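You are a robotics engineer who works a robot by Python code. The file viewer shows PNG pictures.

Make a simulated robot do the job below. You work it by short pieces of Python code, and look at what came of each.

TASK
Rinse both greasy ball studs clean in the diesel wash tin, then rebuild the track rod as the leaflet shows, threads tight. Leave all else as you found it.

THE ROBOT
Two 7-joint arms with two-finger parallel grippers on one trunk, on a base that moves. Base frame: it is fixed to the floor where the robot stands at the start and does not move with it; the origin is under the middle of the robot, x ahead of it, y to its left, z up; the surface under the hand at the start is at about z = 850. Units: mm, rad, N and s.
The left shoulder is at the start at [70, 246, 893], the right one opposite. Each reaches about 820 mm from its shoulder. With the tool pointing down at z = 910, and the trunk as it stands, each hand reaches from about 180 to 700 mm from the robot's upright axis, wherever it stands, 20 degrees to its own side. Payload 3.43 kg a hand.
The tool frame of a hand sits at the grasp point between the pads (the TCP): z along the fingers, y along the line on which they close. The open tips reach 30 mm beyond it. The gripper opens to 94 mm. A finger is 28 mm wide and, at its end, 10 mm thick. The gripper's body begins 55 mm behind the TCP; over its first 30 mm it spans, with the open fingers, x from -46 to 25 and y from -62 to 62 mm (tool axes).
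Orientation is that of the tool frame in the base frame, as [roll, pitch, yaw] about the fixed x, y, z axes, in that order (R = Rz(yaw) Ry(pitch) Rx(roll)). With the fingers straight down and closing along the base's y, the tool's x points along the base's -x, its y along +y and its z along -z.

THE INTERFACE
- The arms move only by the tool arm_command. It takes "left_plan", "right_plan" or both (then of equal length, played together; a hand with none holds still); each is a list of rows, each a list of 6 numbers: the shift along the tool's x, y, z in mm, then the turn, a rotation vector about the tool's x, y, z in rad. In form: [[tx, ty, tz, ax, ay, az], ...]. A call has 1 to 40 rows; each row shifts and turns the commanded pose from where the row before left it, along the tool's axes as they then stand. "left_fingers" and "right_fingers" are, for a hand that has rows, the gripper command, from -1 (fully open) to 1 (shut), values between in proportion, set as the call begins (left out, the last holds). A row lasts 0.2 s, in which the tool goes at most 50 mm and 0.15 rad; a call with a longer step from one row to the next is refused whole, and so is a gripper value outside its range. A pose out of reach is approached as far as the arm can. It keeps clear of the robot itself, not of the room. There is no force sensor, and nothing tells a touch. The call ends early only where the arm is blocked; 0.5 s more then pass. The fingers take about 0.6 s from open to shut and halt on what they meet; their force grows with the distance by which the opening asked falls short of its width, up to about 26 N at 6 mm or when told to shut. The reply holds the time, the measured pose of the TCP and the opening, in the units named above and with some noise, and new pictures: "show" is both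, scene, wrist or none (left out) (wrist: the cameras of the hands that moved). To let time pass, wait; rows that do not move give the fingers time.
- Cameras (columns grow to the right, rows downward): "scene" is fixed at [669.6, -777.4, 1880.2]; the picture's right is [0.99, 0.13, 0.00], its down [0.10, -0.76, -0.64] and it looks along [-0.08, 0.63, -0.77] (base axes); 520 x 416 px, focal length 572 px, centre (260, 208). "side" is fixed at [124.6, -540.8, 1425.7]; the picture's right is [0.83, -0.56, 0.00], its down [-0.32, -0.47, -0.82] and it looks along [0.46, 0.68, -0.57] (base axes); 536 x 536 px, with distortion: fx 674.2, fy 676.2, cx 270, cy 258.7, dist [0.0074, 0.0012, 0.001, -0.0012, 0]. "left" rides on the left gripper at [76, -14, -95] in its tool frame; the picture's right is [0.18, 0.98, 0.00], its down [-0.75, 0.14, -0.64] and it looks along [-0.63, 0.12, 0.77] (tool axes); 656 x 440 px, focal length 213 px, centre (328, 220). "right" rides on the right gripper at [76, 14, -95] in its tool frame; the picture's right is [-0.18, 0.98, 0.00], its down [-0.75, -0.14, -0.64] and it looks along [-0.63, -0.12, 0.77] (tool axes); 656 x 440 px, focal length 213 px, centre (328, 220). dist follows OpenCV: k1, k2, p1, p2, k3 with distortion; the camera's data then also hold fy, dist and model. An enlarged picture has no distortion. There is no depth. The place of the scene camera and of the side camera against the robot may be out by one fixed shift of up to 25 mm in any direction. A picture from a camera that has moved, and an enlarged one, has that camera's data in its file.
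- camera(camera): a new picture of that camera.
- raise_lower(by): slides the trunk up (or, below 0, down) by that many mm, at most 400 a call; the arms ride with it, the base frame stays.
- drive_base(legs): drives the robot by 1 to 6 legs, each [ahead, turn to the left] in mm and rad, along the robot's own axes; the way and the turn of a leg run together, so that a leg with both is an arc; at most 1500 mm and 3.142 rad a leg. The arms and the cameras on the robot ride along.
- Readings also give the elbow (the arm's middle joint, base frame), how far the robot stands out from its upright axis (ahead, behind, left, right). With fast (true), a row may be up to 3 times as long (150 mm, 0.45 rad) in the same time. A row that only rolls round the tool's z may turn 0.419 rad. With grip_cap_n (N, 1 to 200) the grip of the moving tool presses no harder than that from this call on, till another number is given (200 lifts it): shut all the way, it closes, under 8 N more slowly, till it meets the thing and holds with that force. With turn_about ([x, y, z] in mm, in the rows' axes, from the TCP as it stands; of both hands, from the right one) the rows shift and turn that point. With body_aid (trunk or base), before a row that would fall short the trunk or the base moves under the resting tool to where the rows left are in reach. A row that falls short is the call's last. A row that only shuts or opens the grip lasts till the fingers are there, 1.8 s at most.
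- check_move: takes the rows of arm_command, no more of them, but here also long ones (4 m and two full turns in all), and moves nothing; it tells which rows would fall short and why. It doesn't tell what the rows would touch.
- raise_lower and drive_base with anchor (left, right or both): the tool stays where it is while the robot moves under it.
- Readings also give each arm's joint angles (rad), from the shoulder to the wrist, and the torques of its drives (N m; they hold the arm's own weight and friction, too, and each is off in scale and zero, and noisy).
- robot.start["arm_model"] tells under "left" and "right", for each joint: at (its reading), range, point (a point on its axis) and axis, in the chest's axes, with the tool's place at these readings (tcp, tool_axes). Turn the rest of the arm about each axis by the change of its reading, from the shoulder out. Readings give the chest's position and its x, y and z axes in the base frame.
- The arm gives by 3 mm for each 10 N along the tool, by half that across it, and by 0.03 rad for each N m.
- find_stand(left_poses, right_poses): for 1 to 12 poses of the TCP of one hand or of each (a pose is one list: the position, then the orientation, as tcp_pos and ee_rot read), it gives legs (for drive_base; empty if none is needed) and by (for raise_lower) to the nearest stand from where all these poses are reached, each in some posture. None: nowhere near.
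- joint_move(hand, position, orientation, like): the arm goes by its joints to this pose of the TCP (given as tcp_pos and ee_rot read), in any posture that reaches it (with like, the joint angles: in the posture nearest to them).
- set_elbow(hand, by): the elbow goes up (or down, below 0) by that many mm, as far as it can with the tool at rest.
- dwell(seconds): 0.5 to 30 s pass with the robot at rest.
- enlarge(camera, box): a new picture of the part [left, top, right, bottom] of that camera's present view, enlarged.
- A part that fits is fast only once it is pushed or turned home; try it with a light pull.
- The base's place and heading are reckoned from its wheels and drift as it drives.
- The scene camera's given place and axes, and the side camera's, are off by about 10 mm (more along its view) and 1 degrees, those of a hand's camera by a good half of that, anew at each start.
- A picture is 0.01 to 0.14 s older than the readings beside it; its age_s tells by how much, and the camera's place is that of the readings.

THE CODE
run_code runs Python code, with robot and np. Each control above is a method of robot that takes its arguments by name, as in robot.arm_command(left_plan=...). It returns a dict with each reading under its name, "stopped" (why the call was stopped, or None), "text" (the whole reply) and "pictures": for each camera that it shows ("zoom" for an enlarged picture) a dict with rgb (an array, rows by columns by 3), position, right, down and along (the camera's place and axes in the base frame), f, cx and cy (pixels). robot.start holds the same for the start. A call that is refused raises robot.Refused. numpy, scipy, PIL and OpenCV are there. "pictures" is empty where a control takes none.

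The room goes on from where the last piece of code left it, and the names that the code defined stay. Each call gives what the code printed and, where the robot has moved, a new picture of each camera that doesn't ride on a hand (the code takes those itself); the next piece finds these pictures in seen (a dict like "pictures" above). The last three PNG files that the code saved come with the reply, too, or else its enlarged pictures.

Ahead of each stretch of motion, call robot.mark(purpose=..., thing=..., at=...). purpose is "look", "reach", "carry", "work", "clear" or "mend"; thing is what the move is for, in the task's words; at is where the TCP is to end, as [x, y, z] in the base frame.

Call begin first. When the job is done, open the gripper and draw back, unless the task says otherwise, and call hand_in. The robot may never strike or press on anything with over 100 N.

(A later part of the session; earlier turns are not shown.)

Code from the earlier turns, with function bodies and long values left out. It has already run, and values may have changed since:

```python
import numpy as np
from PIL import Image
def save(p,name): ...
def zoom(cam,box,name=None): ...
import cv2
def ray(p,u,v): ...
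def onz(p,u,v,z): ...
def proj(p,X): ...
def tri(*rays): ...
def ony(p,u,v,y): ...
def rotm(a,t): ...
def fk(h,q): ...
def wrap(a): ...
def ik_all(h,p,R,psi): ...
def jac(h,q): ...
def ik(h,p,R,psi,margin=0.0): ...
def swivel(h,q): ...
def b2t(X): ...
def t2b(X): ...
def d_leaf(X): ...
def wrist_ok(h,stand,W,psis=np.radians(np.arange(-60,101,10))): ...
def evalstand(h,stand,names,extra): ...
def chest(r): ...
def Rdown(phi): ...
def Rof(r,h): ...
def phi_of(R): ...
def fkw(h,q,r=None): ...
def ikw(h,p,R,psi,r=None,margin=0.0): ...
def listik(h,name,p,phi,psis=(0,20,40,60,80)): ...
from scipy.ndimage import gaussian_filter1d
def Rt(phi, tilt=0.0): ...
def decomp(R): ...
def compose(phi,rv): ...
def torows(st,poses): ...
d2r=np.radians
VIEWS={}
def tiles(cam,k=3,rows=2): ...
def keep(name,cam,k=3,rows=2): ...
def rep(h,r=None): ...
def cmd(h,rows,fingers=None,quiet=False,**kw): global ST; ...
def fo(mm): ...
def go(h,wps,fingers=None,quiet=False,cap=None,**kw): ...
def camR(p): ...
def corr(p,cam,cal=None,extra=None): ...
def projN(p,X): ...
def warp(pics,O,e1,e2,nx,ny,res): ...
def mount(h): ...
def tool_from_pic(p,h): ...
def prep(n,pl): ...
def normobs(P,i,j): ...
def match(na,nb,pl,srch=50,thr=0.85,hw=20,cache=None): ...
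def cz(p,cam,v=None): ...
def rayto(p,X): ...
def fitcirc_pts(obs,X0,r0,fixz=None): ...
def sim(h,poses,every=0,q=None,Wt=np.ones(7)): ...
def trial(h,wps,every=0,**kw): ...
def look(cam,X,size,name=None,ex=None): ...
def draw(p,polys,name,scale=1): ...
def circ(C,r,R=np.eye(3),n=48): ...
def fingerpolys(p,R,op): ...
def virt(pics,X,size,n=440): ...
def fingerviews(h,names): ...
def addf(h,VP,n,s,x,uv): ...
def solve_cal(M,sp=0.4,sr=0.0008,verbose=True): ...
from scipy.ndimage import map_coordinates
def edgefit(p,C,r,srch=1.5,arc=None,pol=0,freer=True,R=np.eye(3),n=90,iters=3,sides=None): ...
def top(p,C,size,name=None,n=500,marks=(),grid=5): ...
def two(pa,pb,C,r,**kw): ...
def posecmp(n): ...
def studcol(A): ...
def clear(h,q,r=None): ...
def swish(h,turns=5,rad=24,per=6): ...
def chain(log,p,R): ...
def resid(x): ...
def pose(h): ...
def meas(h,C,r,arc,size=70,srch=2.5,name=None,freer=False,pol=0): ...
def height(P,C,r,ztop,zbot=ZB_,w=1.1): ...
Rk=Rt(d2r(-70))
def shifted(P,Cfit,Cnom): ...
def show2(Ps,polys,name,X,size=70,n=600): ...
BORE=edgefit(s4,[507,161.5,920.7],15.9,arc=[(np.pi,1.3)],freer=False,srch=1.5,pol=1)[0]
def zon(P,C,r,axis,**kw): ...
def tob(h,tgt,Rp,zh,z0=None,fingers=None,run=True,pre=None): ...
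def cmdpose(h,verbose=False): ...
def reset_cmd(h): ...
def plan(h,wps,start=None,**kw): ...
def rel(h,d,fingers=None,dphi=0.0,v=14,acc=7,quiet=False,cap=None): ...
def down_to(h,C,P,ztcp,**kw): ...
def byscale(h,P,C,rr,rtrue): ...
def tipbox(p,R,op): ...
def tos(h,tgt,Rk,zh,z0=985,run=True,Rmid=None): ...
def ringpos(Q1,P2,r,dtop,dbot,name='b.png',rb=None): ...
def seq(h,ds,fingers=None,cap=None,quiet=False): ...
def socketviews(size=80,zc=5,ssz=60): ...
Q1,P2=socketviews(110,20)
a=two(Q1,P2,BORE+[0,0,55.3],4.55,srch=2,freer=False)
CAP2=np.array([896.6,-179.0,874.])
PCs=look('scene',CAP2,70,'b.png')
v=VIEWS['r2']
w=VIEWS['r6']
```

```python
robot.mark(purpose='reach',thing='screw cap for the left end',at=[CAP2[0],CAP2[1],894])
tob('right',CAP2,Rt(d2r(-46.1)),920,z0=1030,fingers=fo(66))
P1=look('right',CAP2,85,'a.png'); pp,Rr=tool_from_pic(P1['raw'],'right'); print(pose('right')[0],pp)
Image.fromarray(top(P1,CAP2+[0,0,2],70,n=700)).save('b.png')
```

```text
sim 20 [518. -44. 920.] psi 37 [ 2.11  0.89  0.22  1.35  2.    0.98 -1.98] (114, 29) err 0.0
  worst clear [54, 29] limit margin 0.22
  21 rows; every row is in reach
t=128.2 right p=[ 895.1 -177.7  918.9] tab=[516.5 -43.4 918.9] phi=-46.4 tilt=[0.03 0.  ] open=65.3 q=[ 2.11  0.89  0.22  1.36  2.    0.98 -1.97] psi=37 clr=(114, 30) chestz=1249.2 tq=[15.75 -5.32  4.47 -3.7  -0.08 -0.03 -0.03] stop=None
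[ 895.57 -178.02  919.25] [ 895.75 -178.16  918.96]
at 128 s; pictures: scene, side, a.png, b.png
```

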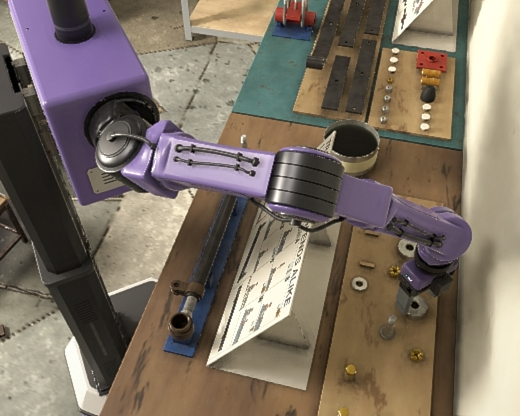

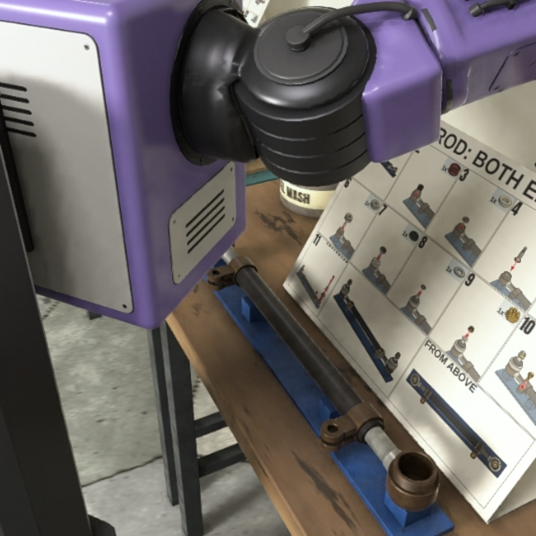

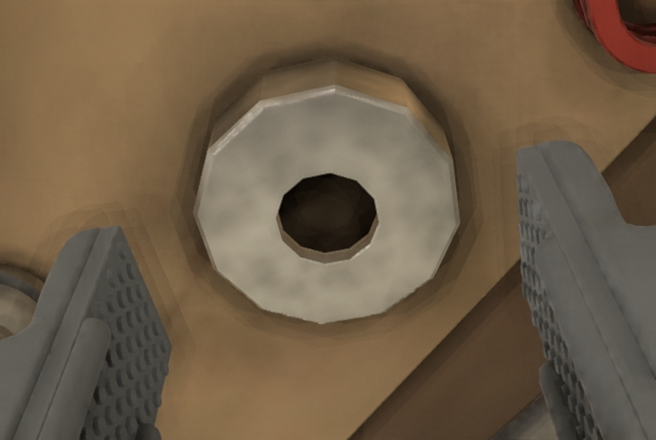

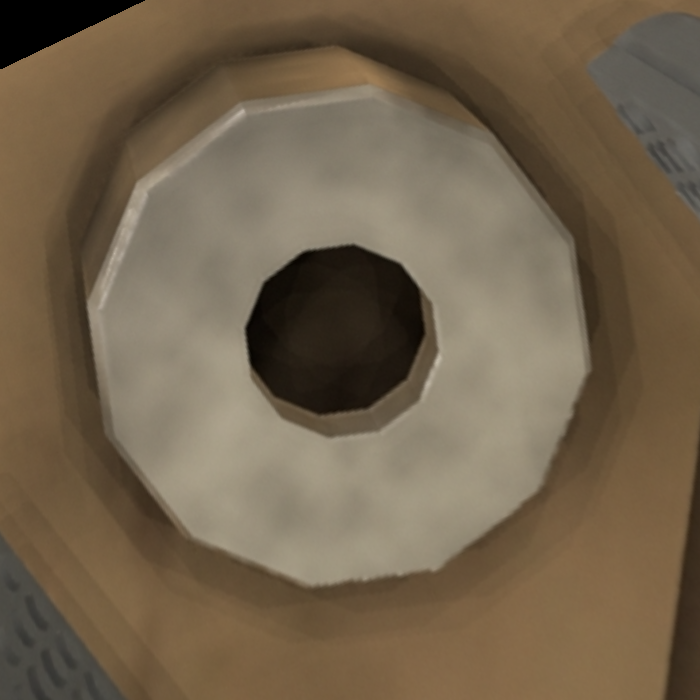

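```python
def polyfit(p,C,r,th,n,srch=1.5,arc=None,freer=True,freeth=True,iters=3,pol=0):
    """r: half width across flats; th: direction of one flat's normal (base frame)"""
    img=cv2.GaussianBlur(p['rgb'].astype(np.float32),(0,0),1.0); C=np.array(C,float)
    away=C-p['position']; a0=np.arctan2(away[1],away[0]); arcs=arc or [(0,np.pi)]
    for it in range(iters):
        A_=[];T_=[]
        for k in range(n):
            a=th+2*np.pi*k/n
            for t in np.linspace(-0.8,0.8,120//n)*r*np.tan(np.pi/n):
                if any(abs(wrap(a+np.arctan2(t,r)-a0-c))<=w for c,w in arcs): A_.append(a);T_.append(t)
        ang=np.array(A_);T=np.array(T_); Dv=np.c_[np.cos(ang),np.sin(ang),0*ang]; Tv=np.c_[-np.sin(ang),np.cos(ang),0*ang]
        s=np.arange(-srch,srch+1e-6,0.05); X=C+(r+s)[None,:,None]*Dv[:,None,:]+(T[:,None]*Tv)[:,None,:]; u,v,z=projN(p,X)
        pr=np.stack([map_coordinates(img[...,k],[v-0.5,u-0.5],order=1,mode='nearest') for k in range(3)],-1)
        g=np.gradient(gaussian_filter1d(pr,2,axis=1),axis=1); m=np.linalg.norm(g,axis=-1) if pol==0 else np.maximum(pol*g.sum(-1),0)
        k=m.argmax(1); w=m.max(1); ok=(k>0)&(k<len(s)-1); w=np.minimum(w/(np.median(w)+1e-9),1.5)*ok; d=s[k]
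        A=np.c_[np.cos(ang),np.sin(ang),np.ones(len(ang))*freer,-T*freeth]; ww=w.copy()
        for j in range(8):
            x=np.linalg.lstsq(A*ww[:,None],d*ww,rcond=None)[0]; e=d-A@x; ww=w/np.sqrt(1+(e/0.15)**2)**(1+(j>3))
        C=C+np.r_[x[:2],0]; r=r+x[2]; th=th+x[3]; srch=max(0.6,srch*0.6)
    return C,r,th,float(np.mean(np.abs(e)<0.2))
def poly(C,r,th,n):
    a=th+np.pi/n+2*np.pi*np.arange(n+1)/n; return np.array(C)+r/np.cos(np.pi/n)*np.c_[np.cos(a),np.sin(a),0*a]
t_=polyfit(P1,[895.7,-177.7,876],24.6,d2r(7.3),12,arc=[(0,1.6)]); print(t_,np.degrees(t_[2]))
b_=polyfit(P1,[896.5,-179,860.7],25,t_[2],12,arc=[(np.pi,1.2)],srch=2); print(b_,np.degrees(b_[2]))
h_=polyfit(P1,[895.7,-177.7,876],9.3,t_[2],12,arc=[(np.pi,1.6)]); print(h_)
o,d=rayto(P1,t_[0]); t=(b_[0][:2]-o[:2])@d[:2]/(d[:2]@d[:2]); print('top',o+d*t,t_[1]*t/np.linalg.norm(t_[0]-o))
draw(P1,[(poly(*t_[:3],12),(0,255,255)),(poly(*b_[:3],12),(0,255,0))],'a.png',2)
```

```text
(array([ 895.45, -177.43,  876.  ]), np.float64(24.607261784960034), np.float64(0.14126418842854788), 0.8709677419354839) 8.093841793296594
(array([ 895.91, -177.29,  860.7 ]), np.float64(23.77381757319178), np.float64(0.1266174542005019), 0.6521739130434783) 7.2546457383797565
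(array([ 895.76, -178.11,  876.  ]), np.float64(9.410830750192302), np.float64(0.1396357718084722), 1.0)
top [ 895.49 -177.51  875.84] 24.637266144786206
at 128 s; pictures: a.png
```

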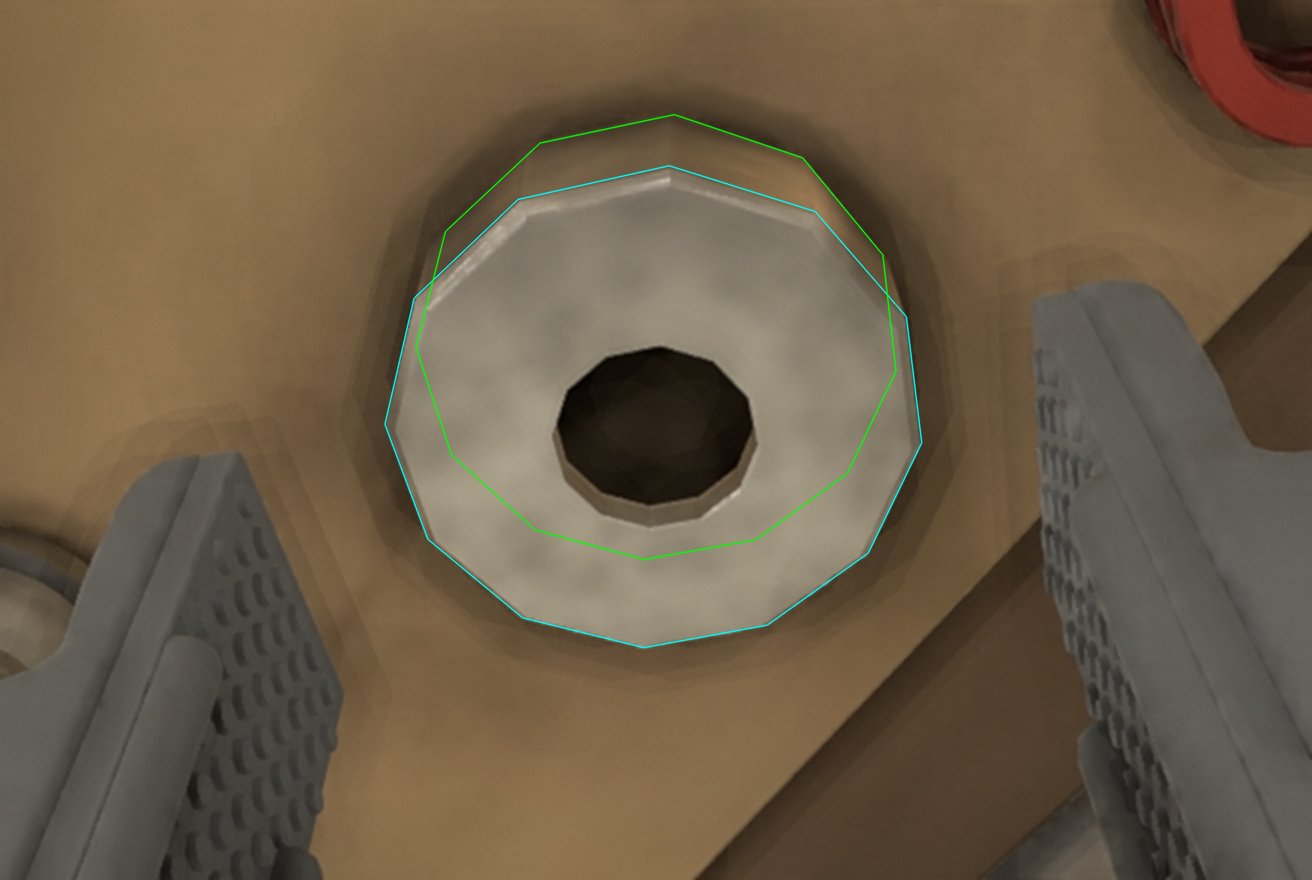

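```python
down_to('right',np.r_[895.8,-178.0,876],P1,894.5,dphi=d2r(1.0))
def capintool(h,Cg,th,P=None):
    P=P or look(h,Cg,85); pp,Rr=tool_from_pic(P['raw'],h); o=np.array(P['position'])
    hfit=polyfit(P,Cg,9.41,th,12,arc=[(np.pi,1.6)],freer=False,srch=2)
    tf=polyfit(P,hfit[0]-[0,0,1],24.75,hfit[2],12,arc=[(0,1.6)],srch=1.2)
    pa=pose(h)[0]; C2=hfit[0]+(hfit[0]-o)*(pa[2]-pp[2])/(o[2]-Cg[2])
    print('hole in tool',(C2-pp)@Rr,hfit[3],'outer r',round(tf[1],2),'by scale',byscale(h,P,tf[0],tf[1],24.8),'angle',round(np.degrees((tf[2]-decomp(Rr)[0]+np.pi/12)%(np.pi/6)-np.pi/12),1))
    return (C2-pp)@Rr,P,tf
off,P1,tf=capintool('right',np.r_[895.8,-178.0,876],d2r(8)); save(P1,'a.png')
```

```text
move [  0.12   0.02 -24.75]
t=129.3 right p=[ 896.  -179.7  895.1] tab=[517.7 -45.2 895.1] phi=-45.3 tilt=[ 0.03 -0.06] open=65.3 q=[ 2.01  0.89  0.27  1.32  2.01  0.94 -1.99] psi=36 clr=(102, 30) chestz=1249.2 tq=[14.97 -5.35  4.67 -4.14  0.07 -0.04 -0.14] stop=None
hole in tool [ 1.62  0.58 19.11] 1.0 outer r 24.06 by scale [-0.67  0.43 22.85] angle -0.4
at 129 s; pictures: scene, side, a.png
```

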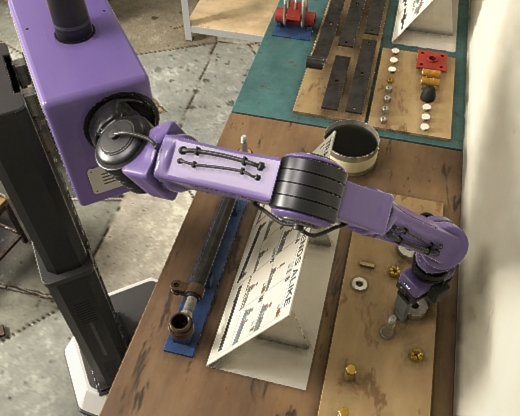

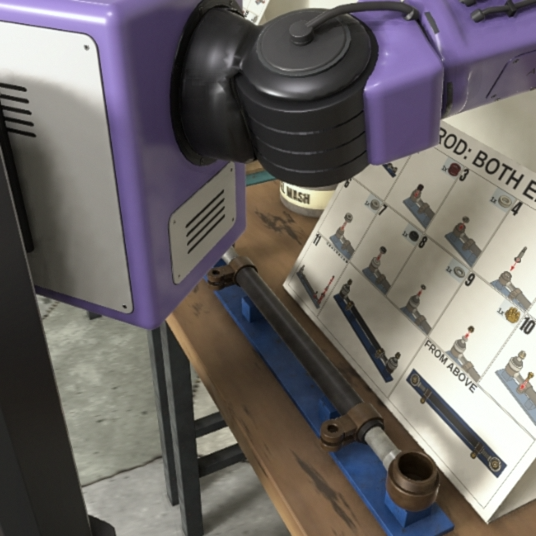

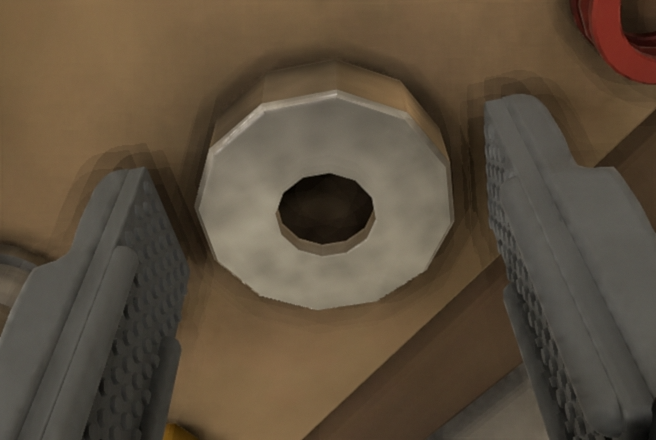

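```python
r=cmd('right',[[0.2,0.5,0,0,0,0],[0,0,0,0,0,0]],fingers=1)
off,P1,tf=capintool('right',np.r_[895.8,-178.0,876],d2r(8)); save(P1,'a.png')
print(polyfit(PCs,[896.6,-179,875],24.75,d2r(8),12,arc=[(0,1.6)]),polyfit(PCs,[896.6,-179,875],9.4,d2r(8),12,arc=[(np.pi,1.6)],srch=2))
```

```text
t=130.0 right p=[ 896.1 -179.6  894.9] tab=[517.8 -45.1 894.9] phi=-45.3 tilt=[ 0.03 -0.06] open=50.2 q=[ 2.01  0.89  0.27  1.31  2.01  0.94 -1.99] psi=36 clr=(102, 30) chestz=1249.2 tq=[15.9  -4.74  4.25 -3.47  0.06 -0.07 -0.12] stop=None
hole in tool [ 1.58  0.23 18.98] 1.0 outer r 24.36 by scale [ 0.6   0.15 21.31] angle -0.1
(array([ 895.96, -178.43,  875.  ]), np.float64(24.175970059354025), np.float64(0.13812519896221442), 0.8852459016393442) (array([ 895.94, -178.65,  875.  ]), np.float64(9.50622773458541), np.float64(0.13472735437655167), 1.0)
at 130 s; pictures: scene, side, a.png
```

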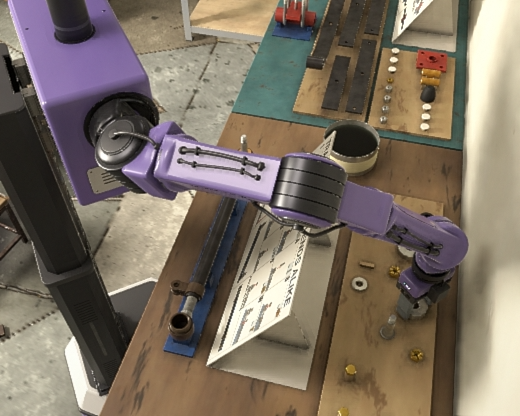

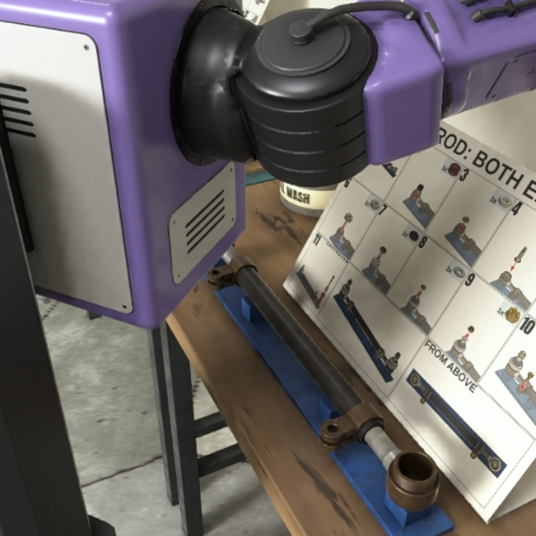

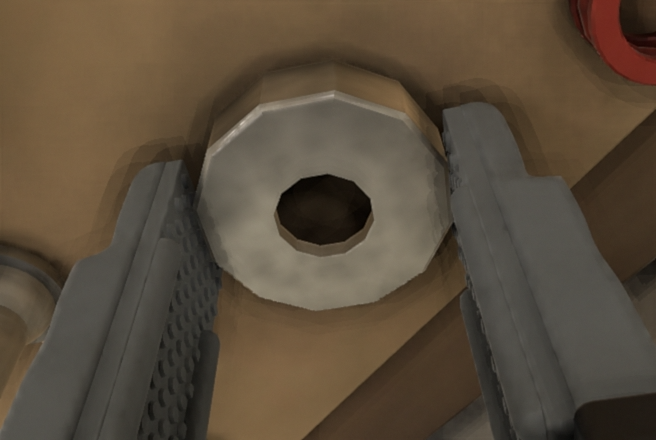

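```python
robot.mark(purpose='carry',thing='screw cap over the left stud onto the socket',at=[507.2,162.2,957])
tos('right',BORE+[0.3,-0.5,0],Rk,1014)
Q1,P2=socketviews(90,65,70)
def cappos(Q1,P2,zg,name='a.png'):
    p,R=pose('right'); th=decomp(R)[0]; C=p-[0,0,zg]
    for it in range(3):
        a=polyfit(Q1,C,9.45,th,12,arc=[(np.pi,1.5)],freer=False,freeth=False,srch=2); b=polyfit(P2,C,9.45,th,12,arc=[(np.pi,1.5)],freer=False,freeth=False,srch=2)
        C,e=tri(rayto(Q1,a[0]),rayto(P2,b[0]))
    pp,Rr=tool_from_pic(Q1['raw'],'right'); pp=pp+Q1['position']-corr(Q1['raw'],'right')['position']
    print('cap hole',C-BORE,e,a[3],b[3],'tcp',p-BORE)
    print('outer r',polyfit(Q1,C-[0,0,1],24.75,th,12,arc=[(0,1.2)],srch=1.2)[:2])
    show2([Q1,P2],[(poly(C,9.45,th,12),(0,255,255)),(poly(C-[0,0,1],24.75,th,12),(255,255,0)),(poly(C-[0,0,15],24.75,th,12),(0,255,0))],name,C-[0,0,8],90); return C
C=cappos(Q1,P2,21)
```

```text
sim 19 [  92.  249. 1014.] psi 23 [ 2.47 -0.07  0.74  2.08  2.24  0.73 -0.19] (128, 383) err 0.0
  worst clear [54, 29] limit margin 0.34
  20 rows; every row is in reach
t=134.8 right p=[ 506.3  159.8 1013. ] tab=[  91.5  247.2 1013. ] phi=-70.2 tilt=[-0.03 -0.17] open=50.2 q=[ 2.48 -0.07  0.74  2.08  2.25  0.73 -0.2 ] psi=22 clr=(127, 386) chestz=1248.1 tq=[12.99  4.53  3.15 -4.01  0.06  0.05 -0.08] stop=None
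ref fit [0.92 1.01 0.  ] 1.0
cap hole [-1.66 -2.41 70.27] [0.0, 0.0] 0.8245614035087719 0.45614035087719296 tcp [-1.06 -1.93 92.71]
outer r (array([505.59, 158.13, 989.97]), np.float64(24.5602535763327))
at 135 s; pictures: scene, side, a.png
```

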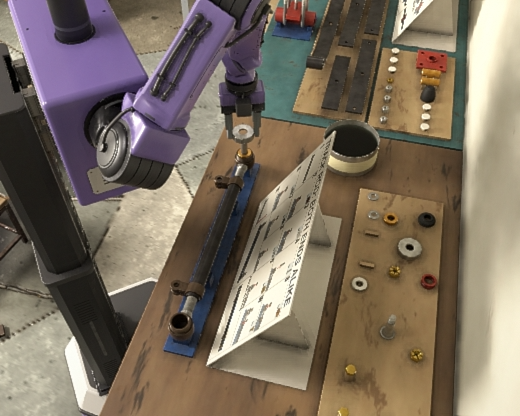

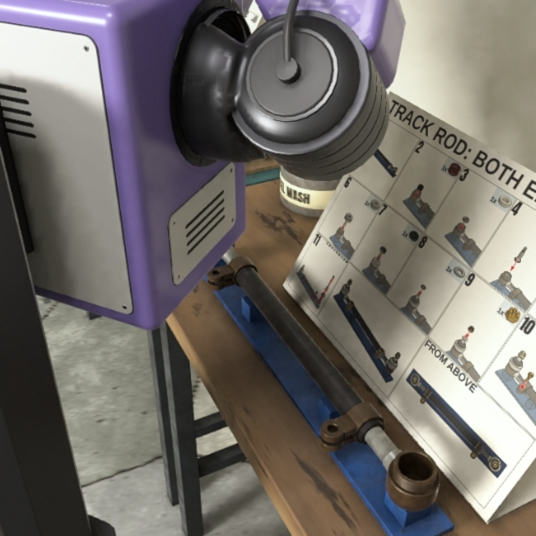

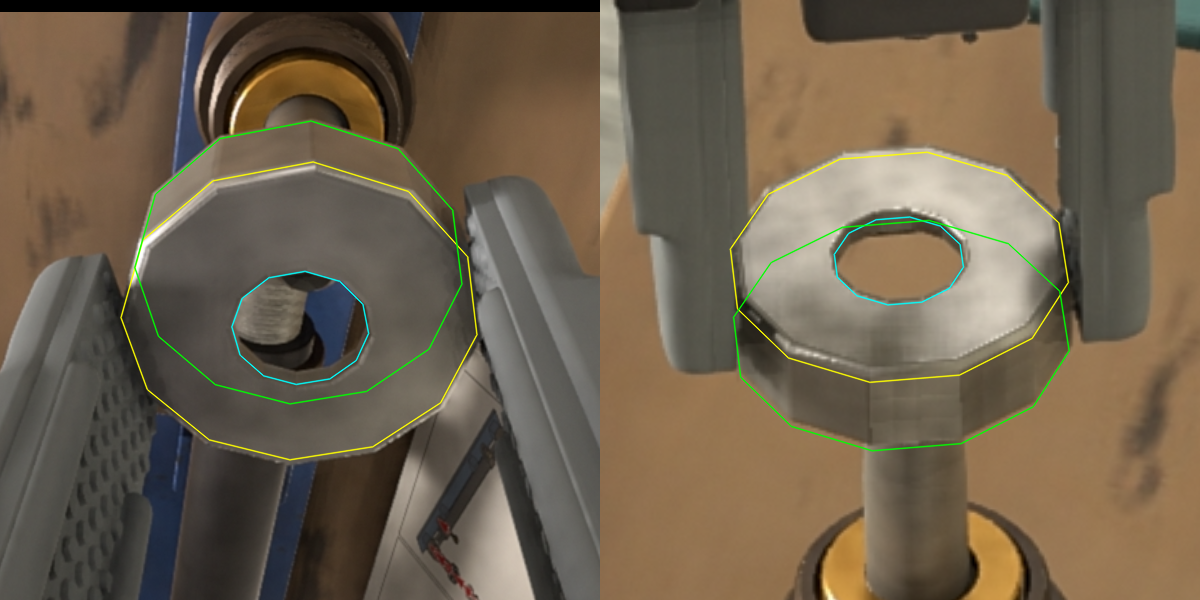

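```python
def twopoly(Q1,P2,C,r,th,n,**kw):
    C=np.array(C,float)
    for it in range(3):
        a=polyfit(Q1,C,r,th,n,freer=False,freeth=False,**kw); b=polyfit(P2,C,r,th,n,freer=False,freeth=False,**kw); C,e=tri(rayto(Q1,a[0]),rayto(P2,b[0]))
    return C,e,round(a[3],2),round(b[3],2)
def cappos(Q1,P2,zg,name='a.png',h='right'):
    p,R=pose(h); th=decomp(R)[0]; C=p-[0,0,zg]
    t=twopoly(Q1,P2,C-[0,0,1],24.6,th,12,arc=[(0,1.1)],srch=1.8); b=twopoly(Q1,P2,t[0]-[0,0,14.5],24.6,th,12,arc=[(np.pi,1.0)],srch=1.5)
    print('top',t[0]-BORE,t[1:],'bottom',b[0]-BORE,b[1:],'tcp',p-BORE)
    show2([Q1,P2],[(poly(t[0],24.6,th,12),(255,255,0)),(poly(b[0],24.6,th,12),(0,255,0))],name,C-[0,0,8],90); return t[0],b[0]
tp,bt=cappos(Q1,P2,21.5)
pp,Rr=tool_from_pic(Q1['raw'],'right'); pp=pp+Q1['position']-corr(Q1['raw'],'right')['position']; print('cap in tool',(tp-pp)@Rr,(bt-pp)@Rr)
```

```text
top [-1.72 -2.64 70.65] ([0.3, 0.3], 0.6, 0.67) bottom [-1.63 -1.68 55.49] ([0.1, 0.1], 0.71, 0.74) tcp [-1.06 -1.93 92.71]
cap in tool [-0.41 -0.32 21.97] [ 0.54  0.02 37.13]
at 135 s; pictures: a.png
```

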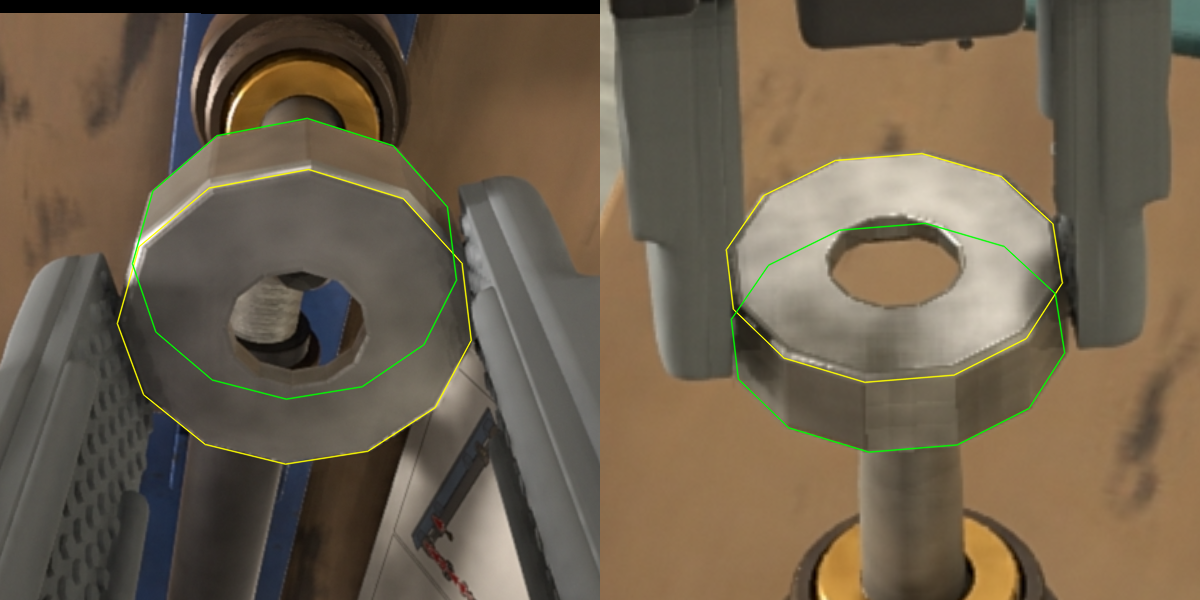

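```python
seq('right',[[1.8,2.4,-3],[0,0,-7],[0,0,-11],[0.1,0.2,-11],[0.1,0.2,-9],[0,0,-5],[0,0,-2]])
P0=look('right',BORE-[0,0,5],90,'b.png')
Q1,P2=socketviews(100,15,70); tp,bt=cappos(Q1,P2,21.5)
```

```text
t=136.5 right p=[508.6 164.3 965.1] tab=[ 93.3 252.  965.1] phi=-70.0 tilt=[-0.15 -0.17] open=50.2 q=[ 2.38 -0.17  0.67  2.03  2.25  0.6  -0.13] psi=20 clr=(114, 388) chestz=1246.8 tq=[13.04  5.28  2.76 -3.38 -0.1  -0.14 -0.01] stop=None
ref fit [1.53 0.59 0.  ] 0.8709677419354839
top [ 1.17  0.13 22.13] ([0.1, 0.1], 0.45, 0.4) bottom [1.19 1.18 7.09] ([0.1, 0.1], 0.74, 0.68) tcp [ 1.76  1.24 44.12]
at 136 s; pictures: scene, side, b.png, a.png
```

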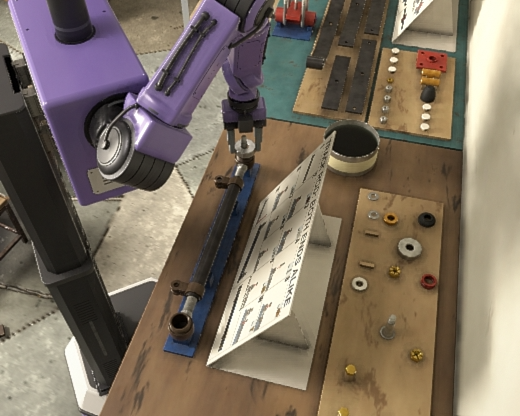

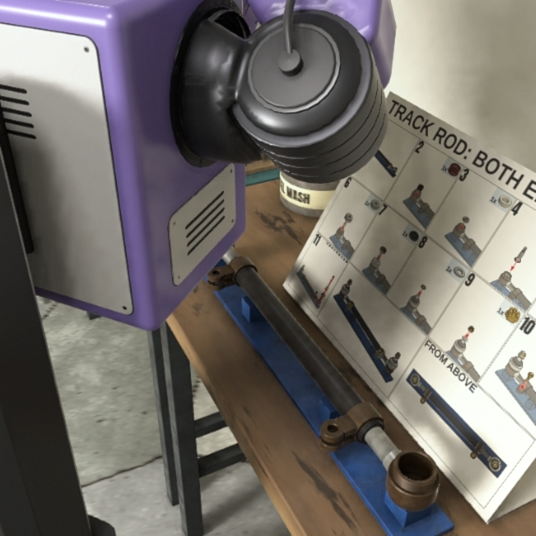

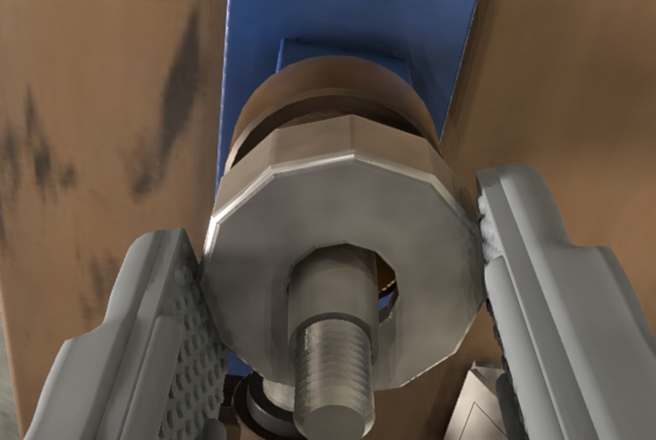

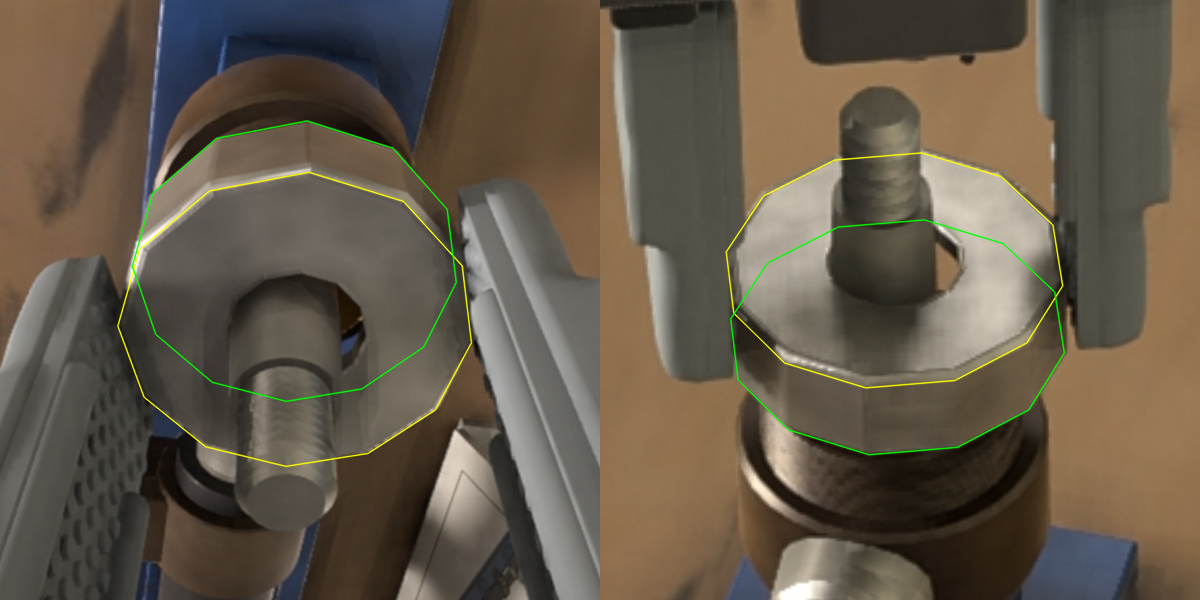

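```python
seq('right',[[-1.2,-0.8,-1.5],[0,0,-2.5],[0,0,-2.5],[0,0,-2.0]])
cmdpose('right',True)
def sceneZ(C,r,th=None,n=12,arc=[(np.pi,1.0)],srch=2.0,cam='scene',name=None,axis=None):
    """height of an edge lying on the axis, from a fixed camera"""
    axis=BORE if axis is None else axis; P=look(cam,C,60); C=np.array(C,float)
    for it in range(3):
        a=polyfit(P,C,r,th,n,arc=arc,freer=False,freeth=True,srch=srch) if th is not None else edgefit(P,C,r,arc=arc,freer=False,srch=srch)
        if th is not None: th=a[2]
        o,d=rayto(P,a[0]); t=(axis[:2]-o[:2])@d[:2]/(d[:2]@d[:2]); X=o+d*t; C=np.r_[axis[:2],X[2]]
    return X,th,a[-1],P
def capz(zg=37,name='a.png',h='right',th=None):
    p,R=pose(h); X,th,q,P=sceneZ(np.r_[BORE[:2],p[2]-zg],24.6,decomp(R)[0] if th is None else th)
    print('cap bottom',X-BORE,'angle vs hand',round(np.degrees((th-decomp(R)[0]+np.pi/12)%(np.pi/6)-np.pi/12),1),round(q,2),'tcp',p-BORE,'cmd',cmdpose(h)[0]-BORE)
    show2([look(h,X+[0,0,8],100),P],[(poly(X,24.6,th,12),(0,255,0))],name,X+[0,0,5],90); return X,th
capz()
```

```text
t=137.6 right p=[507.7 163.4 957.2] tab=[ 92.5 251.  957.2] phi=-70.0 tilt=[-0.03 -0.17] open=50.2 q=[ 2.36 -0.19  0.66  2.03  2.24  0.58 -0.11] psi=20 clr=(113, 390) chestz=1246.8 tq=[12.59  4.63  3.26 -3.84  0.01 -0.13 -0.04] stop=None
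actual-cmd [-0.91 -0.21 -0.08] [-2.93  1.   -1.55]
cap bottom [-0.03 -0.01 -0.48] angle vs hand -1.3 0.5 tcp [ 0.16  1.26 36.66] cmd [ 1.06  1.47 36.74]
at 138 s; pictures: scene, side, a.png
```

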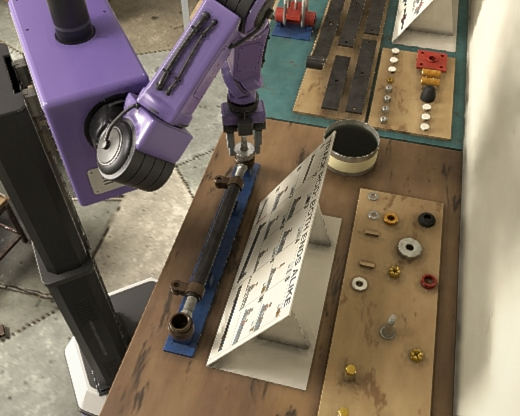

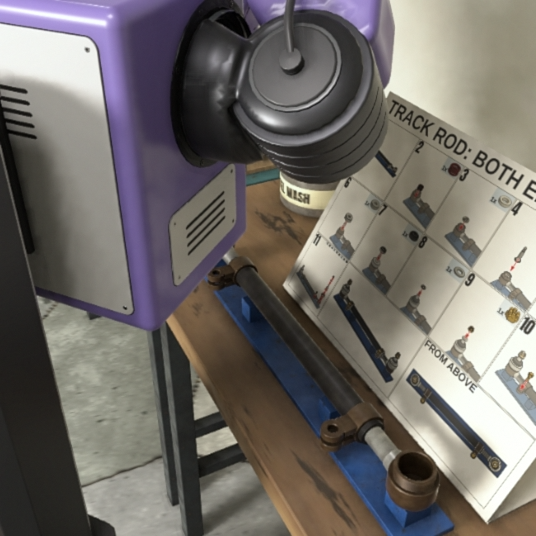

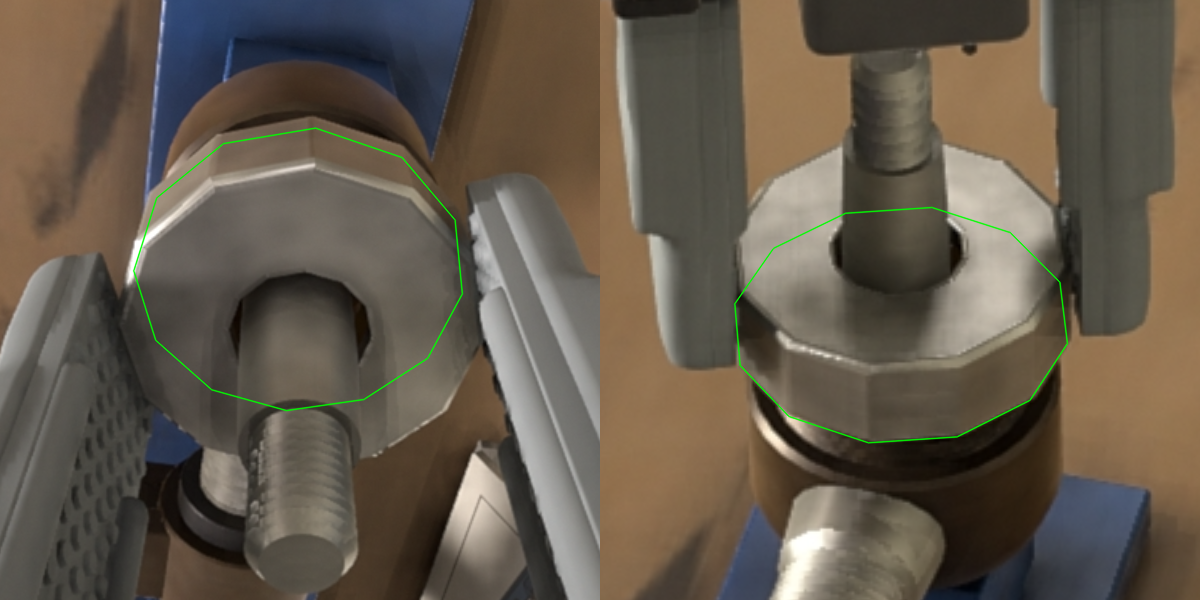

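```python
Q1,P2=socketviews(100,10,70); tp,bt=cappos(Q1,P2,21.5)
d=-(tp+bt)[:2]/2+BORE[:2]; d=np.clip(d,-0.8,0.8)
seq('right',[[d[0],d[1],-1.5],[0,0,-1.5]]); cmdpose('right',True)
Q1,P2=socketviews(100,10,70); tp,bt=cappos(Q1,P2,21.5)
```

```text
ref fit [-0.93 -0.2   0.  ] 0.3870967741935484
top [ 0.64 -0.1  13.62] ([0.9, 0.9], 0.52, 0.5) bottom [ 0.27  1.31 -1.89] ([0.6, 0.6], 0.79, 0.5) tcp [ 0.16  1.26 36.66]
t=138.4 right p=[508.2 163.5 955.9] tab=[ 93.  251.1 955.9] phi=-70.2 tilt=[ 0.15 -0.11] open=50.0 q=[ 2.36 -0.19  0.66  2.03  2.24  0.57 -0.1 ] psi=20 clr=(112, 390) chestz=1248.1 tq=[10.13  3.61  3.05 -2.49  0.26 -0.11 -0.13] stop=None
actual-cmd [ 0.18 -0.55  1.69] [-0.87 -2.28 -2.42]
ref fit [ 0.81 -0.87  0.  ] 0.3870967741935484
top [ 0.35 -0.09 12.24] ([0.5, 0.5], 0.52, 0.44) bottom [ 0.3   0.83 -3.03] ([0.5, 0.5], 0.87, 0.63) tcp [ 0.8   0.33 35.43]
at 138 s; pictures: scene, side, a.png
```

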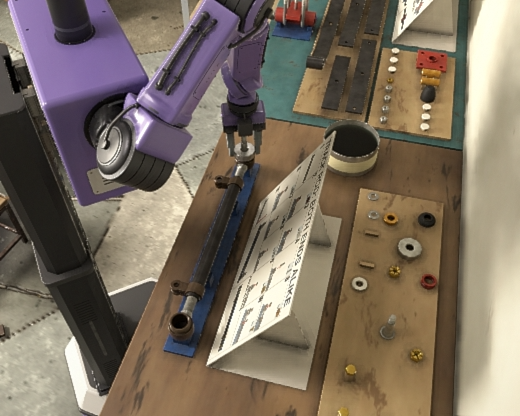

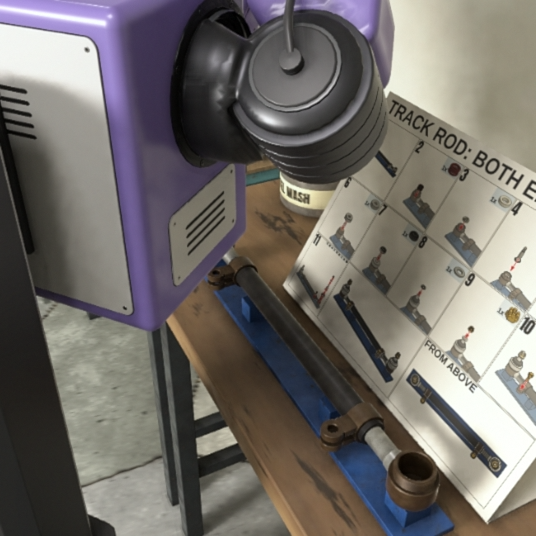

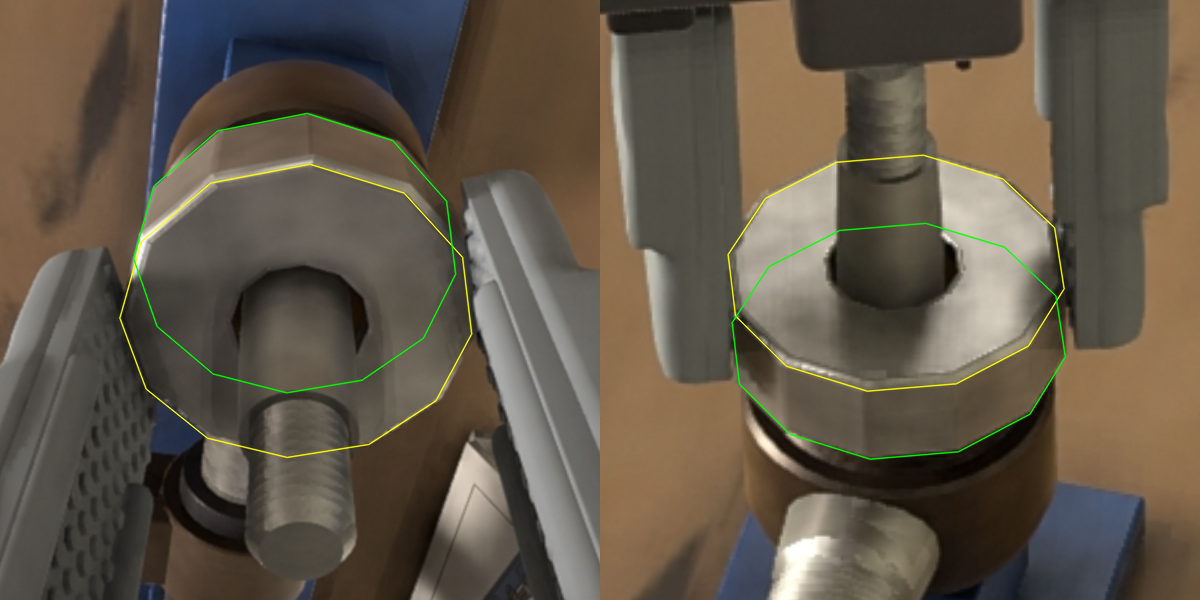

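```python
def roll(h,ang,step=0.36,feed=0.0,fingers=None,quiet=False,pre=None,cap=None):
    n=int(np.ceil(abs(ang)/step))+1; w=np.ones(n); w[0]=w[-1]=0.5; w*=ang/w.sum(); rows=list(pre or [])
    for i,a in enumerate(w):
        if feed and i in (0,n//2): rows.append([0,0,feed/2,0,0,float(np.clip(a,-0.148,0.148))]); a=a-np.clip(a,-0.148,0.148)
        if abs(a)>1e-6: rows.append([0,0,0,0,0,float(a)])
    return cmd(h,rows,fingers,quiet,**({} if cap is None else dict(grip_cap_n=cap)))
robot.mark(purpose='work',thing='screw the cap onto the left socket',at=[507.2,162.2,952])
X0,th0=capz(name='b.png')
r=roll('right',d2r(165),step=0.3,feed=0.8); print(r['text'].split('right joints allow')[1][:60]); cmdpose('right',True)
capz()
```

```text
cap bottom [-0.   -0.   -2.29] angle vs hand -0.1 0.55 tcp [ 0.8   0.33 35.43] cmd [ 0.62  0.88 33.75]
t=141.2 right p=[508.  162.  954.7] tab=[ 93.  249.6 954.7] phi=125.3 tilt=[0.03 0.06] open=50.0 q=[ 2.39 -0.23  0.64  2.03  2.35  0.53  2.71] psi=16 clr=(88, 403) chestz=1248.5 tq=[10.6   3.13  2.79 -2.31  0.29 -0.22  0.  ] stop=None
 a turn about the tool's z of: [0.175, -5.934]
trunk travel 
actual-cmd [ 0.09 -1.48  1.72] [-0.53 -0.28  4.29]
cap bottom [-0.27 -0.04 -3.1 ] angle vs hand 4.3 0.37 tcp [ 0.7  -0.63 34.68] cmd [ 0.61  0.84 32.97]
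at 141 s; pictures: scene, side, b.png, a.png
```

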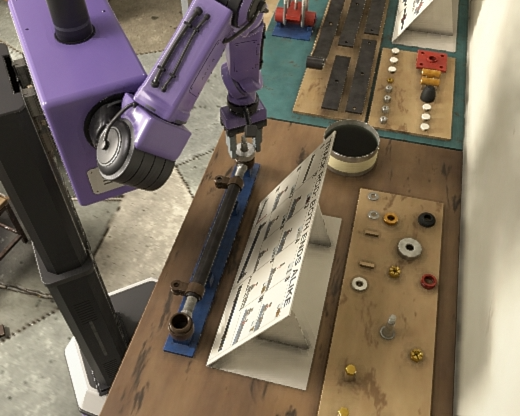

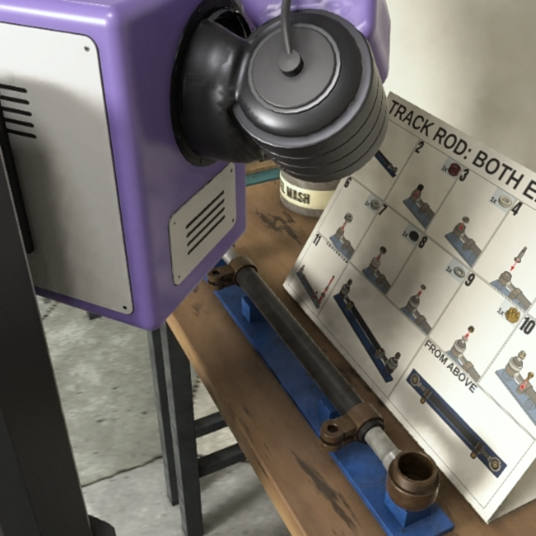

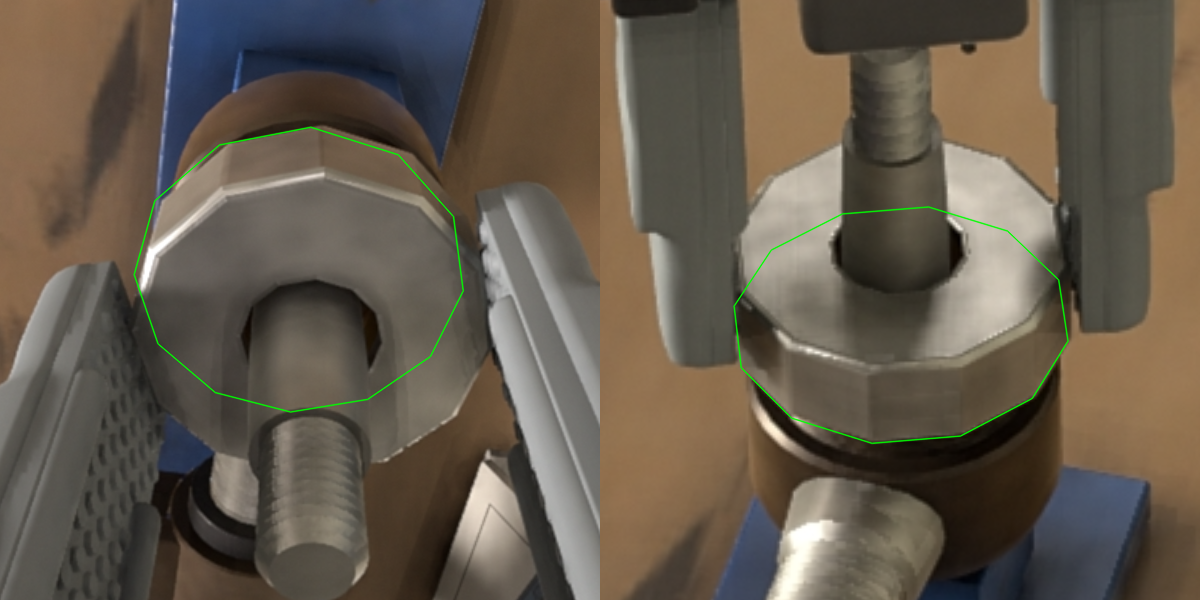

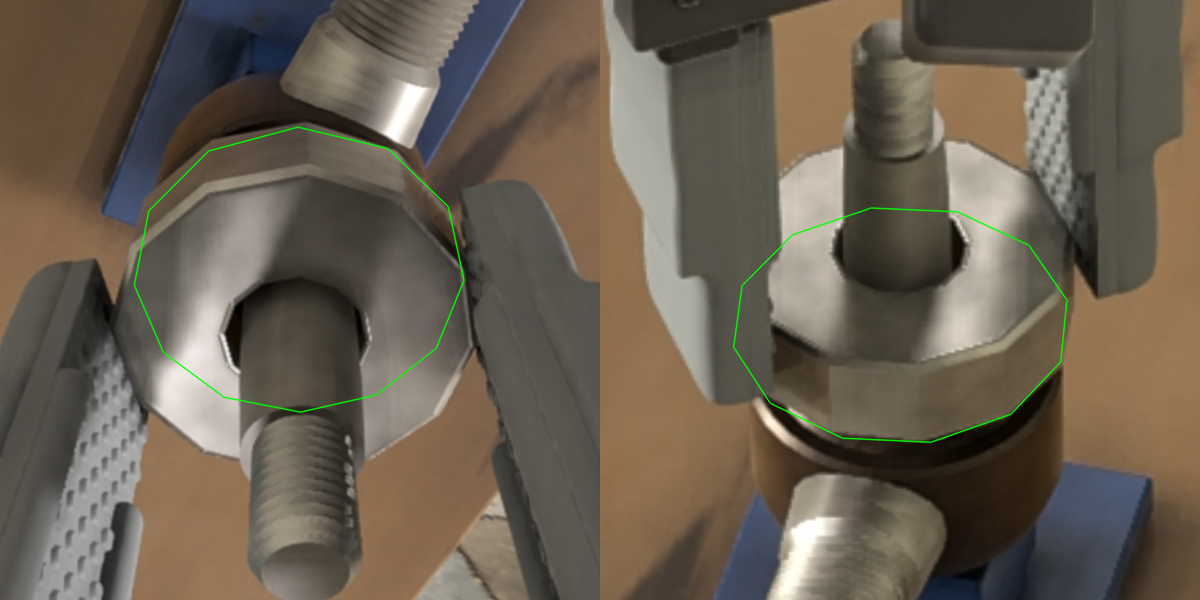

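```python
def allow(r,h): 
    s=r['text'].split(h+" joints allow a turn about the tool's z of: ")[1].split(']')[0]+']'; return eval(s)
def rewind(h,ang,op,shift=(0,0,0)):
    p,R=cmdpose(h); s=R.T@np.array(shift,float)
    pre=[[0,0,0,0,0,0]]+([[s[0],s[1],s[2],0,0,-0.1]] if np.any(shift) else [])
    return roll(h,-ang+(0.1 if np.any(shift) else 0),step=0.41,fingers=fo(op),pre=pre)
def stroke(h,ang,feed,step=0.36):
    return roll(h,ang,step=step,feed=feed,fingers=1,pre=[[0,0,0,0,0,0]])
r=rewind('right',d2r(330),61,(-0.3,-0.6,0)); print(allow(r,'right')); cmdpose('right',True)
X,th=capz(35.5)
```

```text
t=145.3 right p=[507.6 162.6 952.9] tab=[ 92.5 250.2 952.9] phi=95.1 tilt=[0.03 0.06] open=61.2 q=[ 2.09  0.09  0.84  2.03  1.62  0.91 -2.77] psi=45 clr=(102, 305) chestz=1248.4 tq=[14.32  2.19  5.96 -1.97  0.13  0.08 -0.1 ] stop=None
[6.109, -0.175]
actual-cmd [-0.46 -0.28 -0.67] [-1.91  0.16  1.74]
cap bottom [-0.87 -0.14 -3.12] angle vs hand -0.0 0.29 tcp [-0.16 -0.04 32.28] cmd [ 0.31  0.24 32.95]
at 145 s; pictures: scene, side, a.png
```

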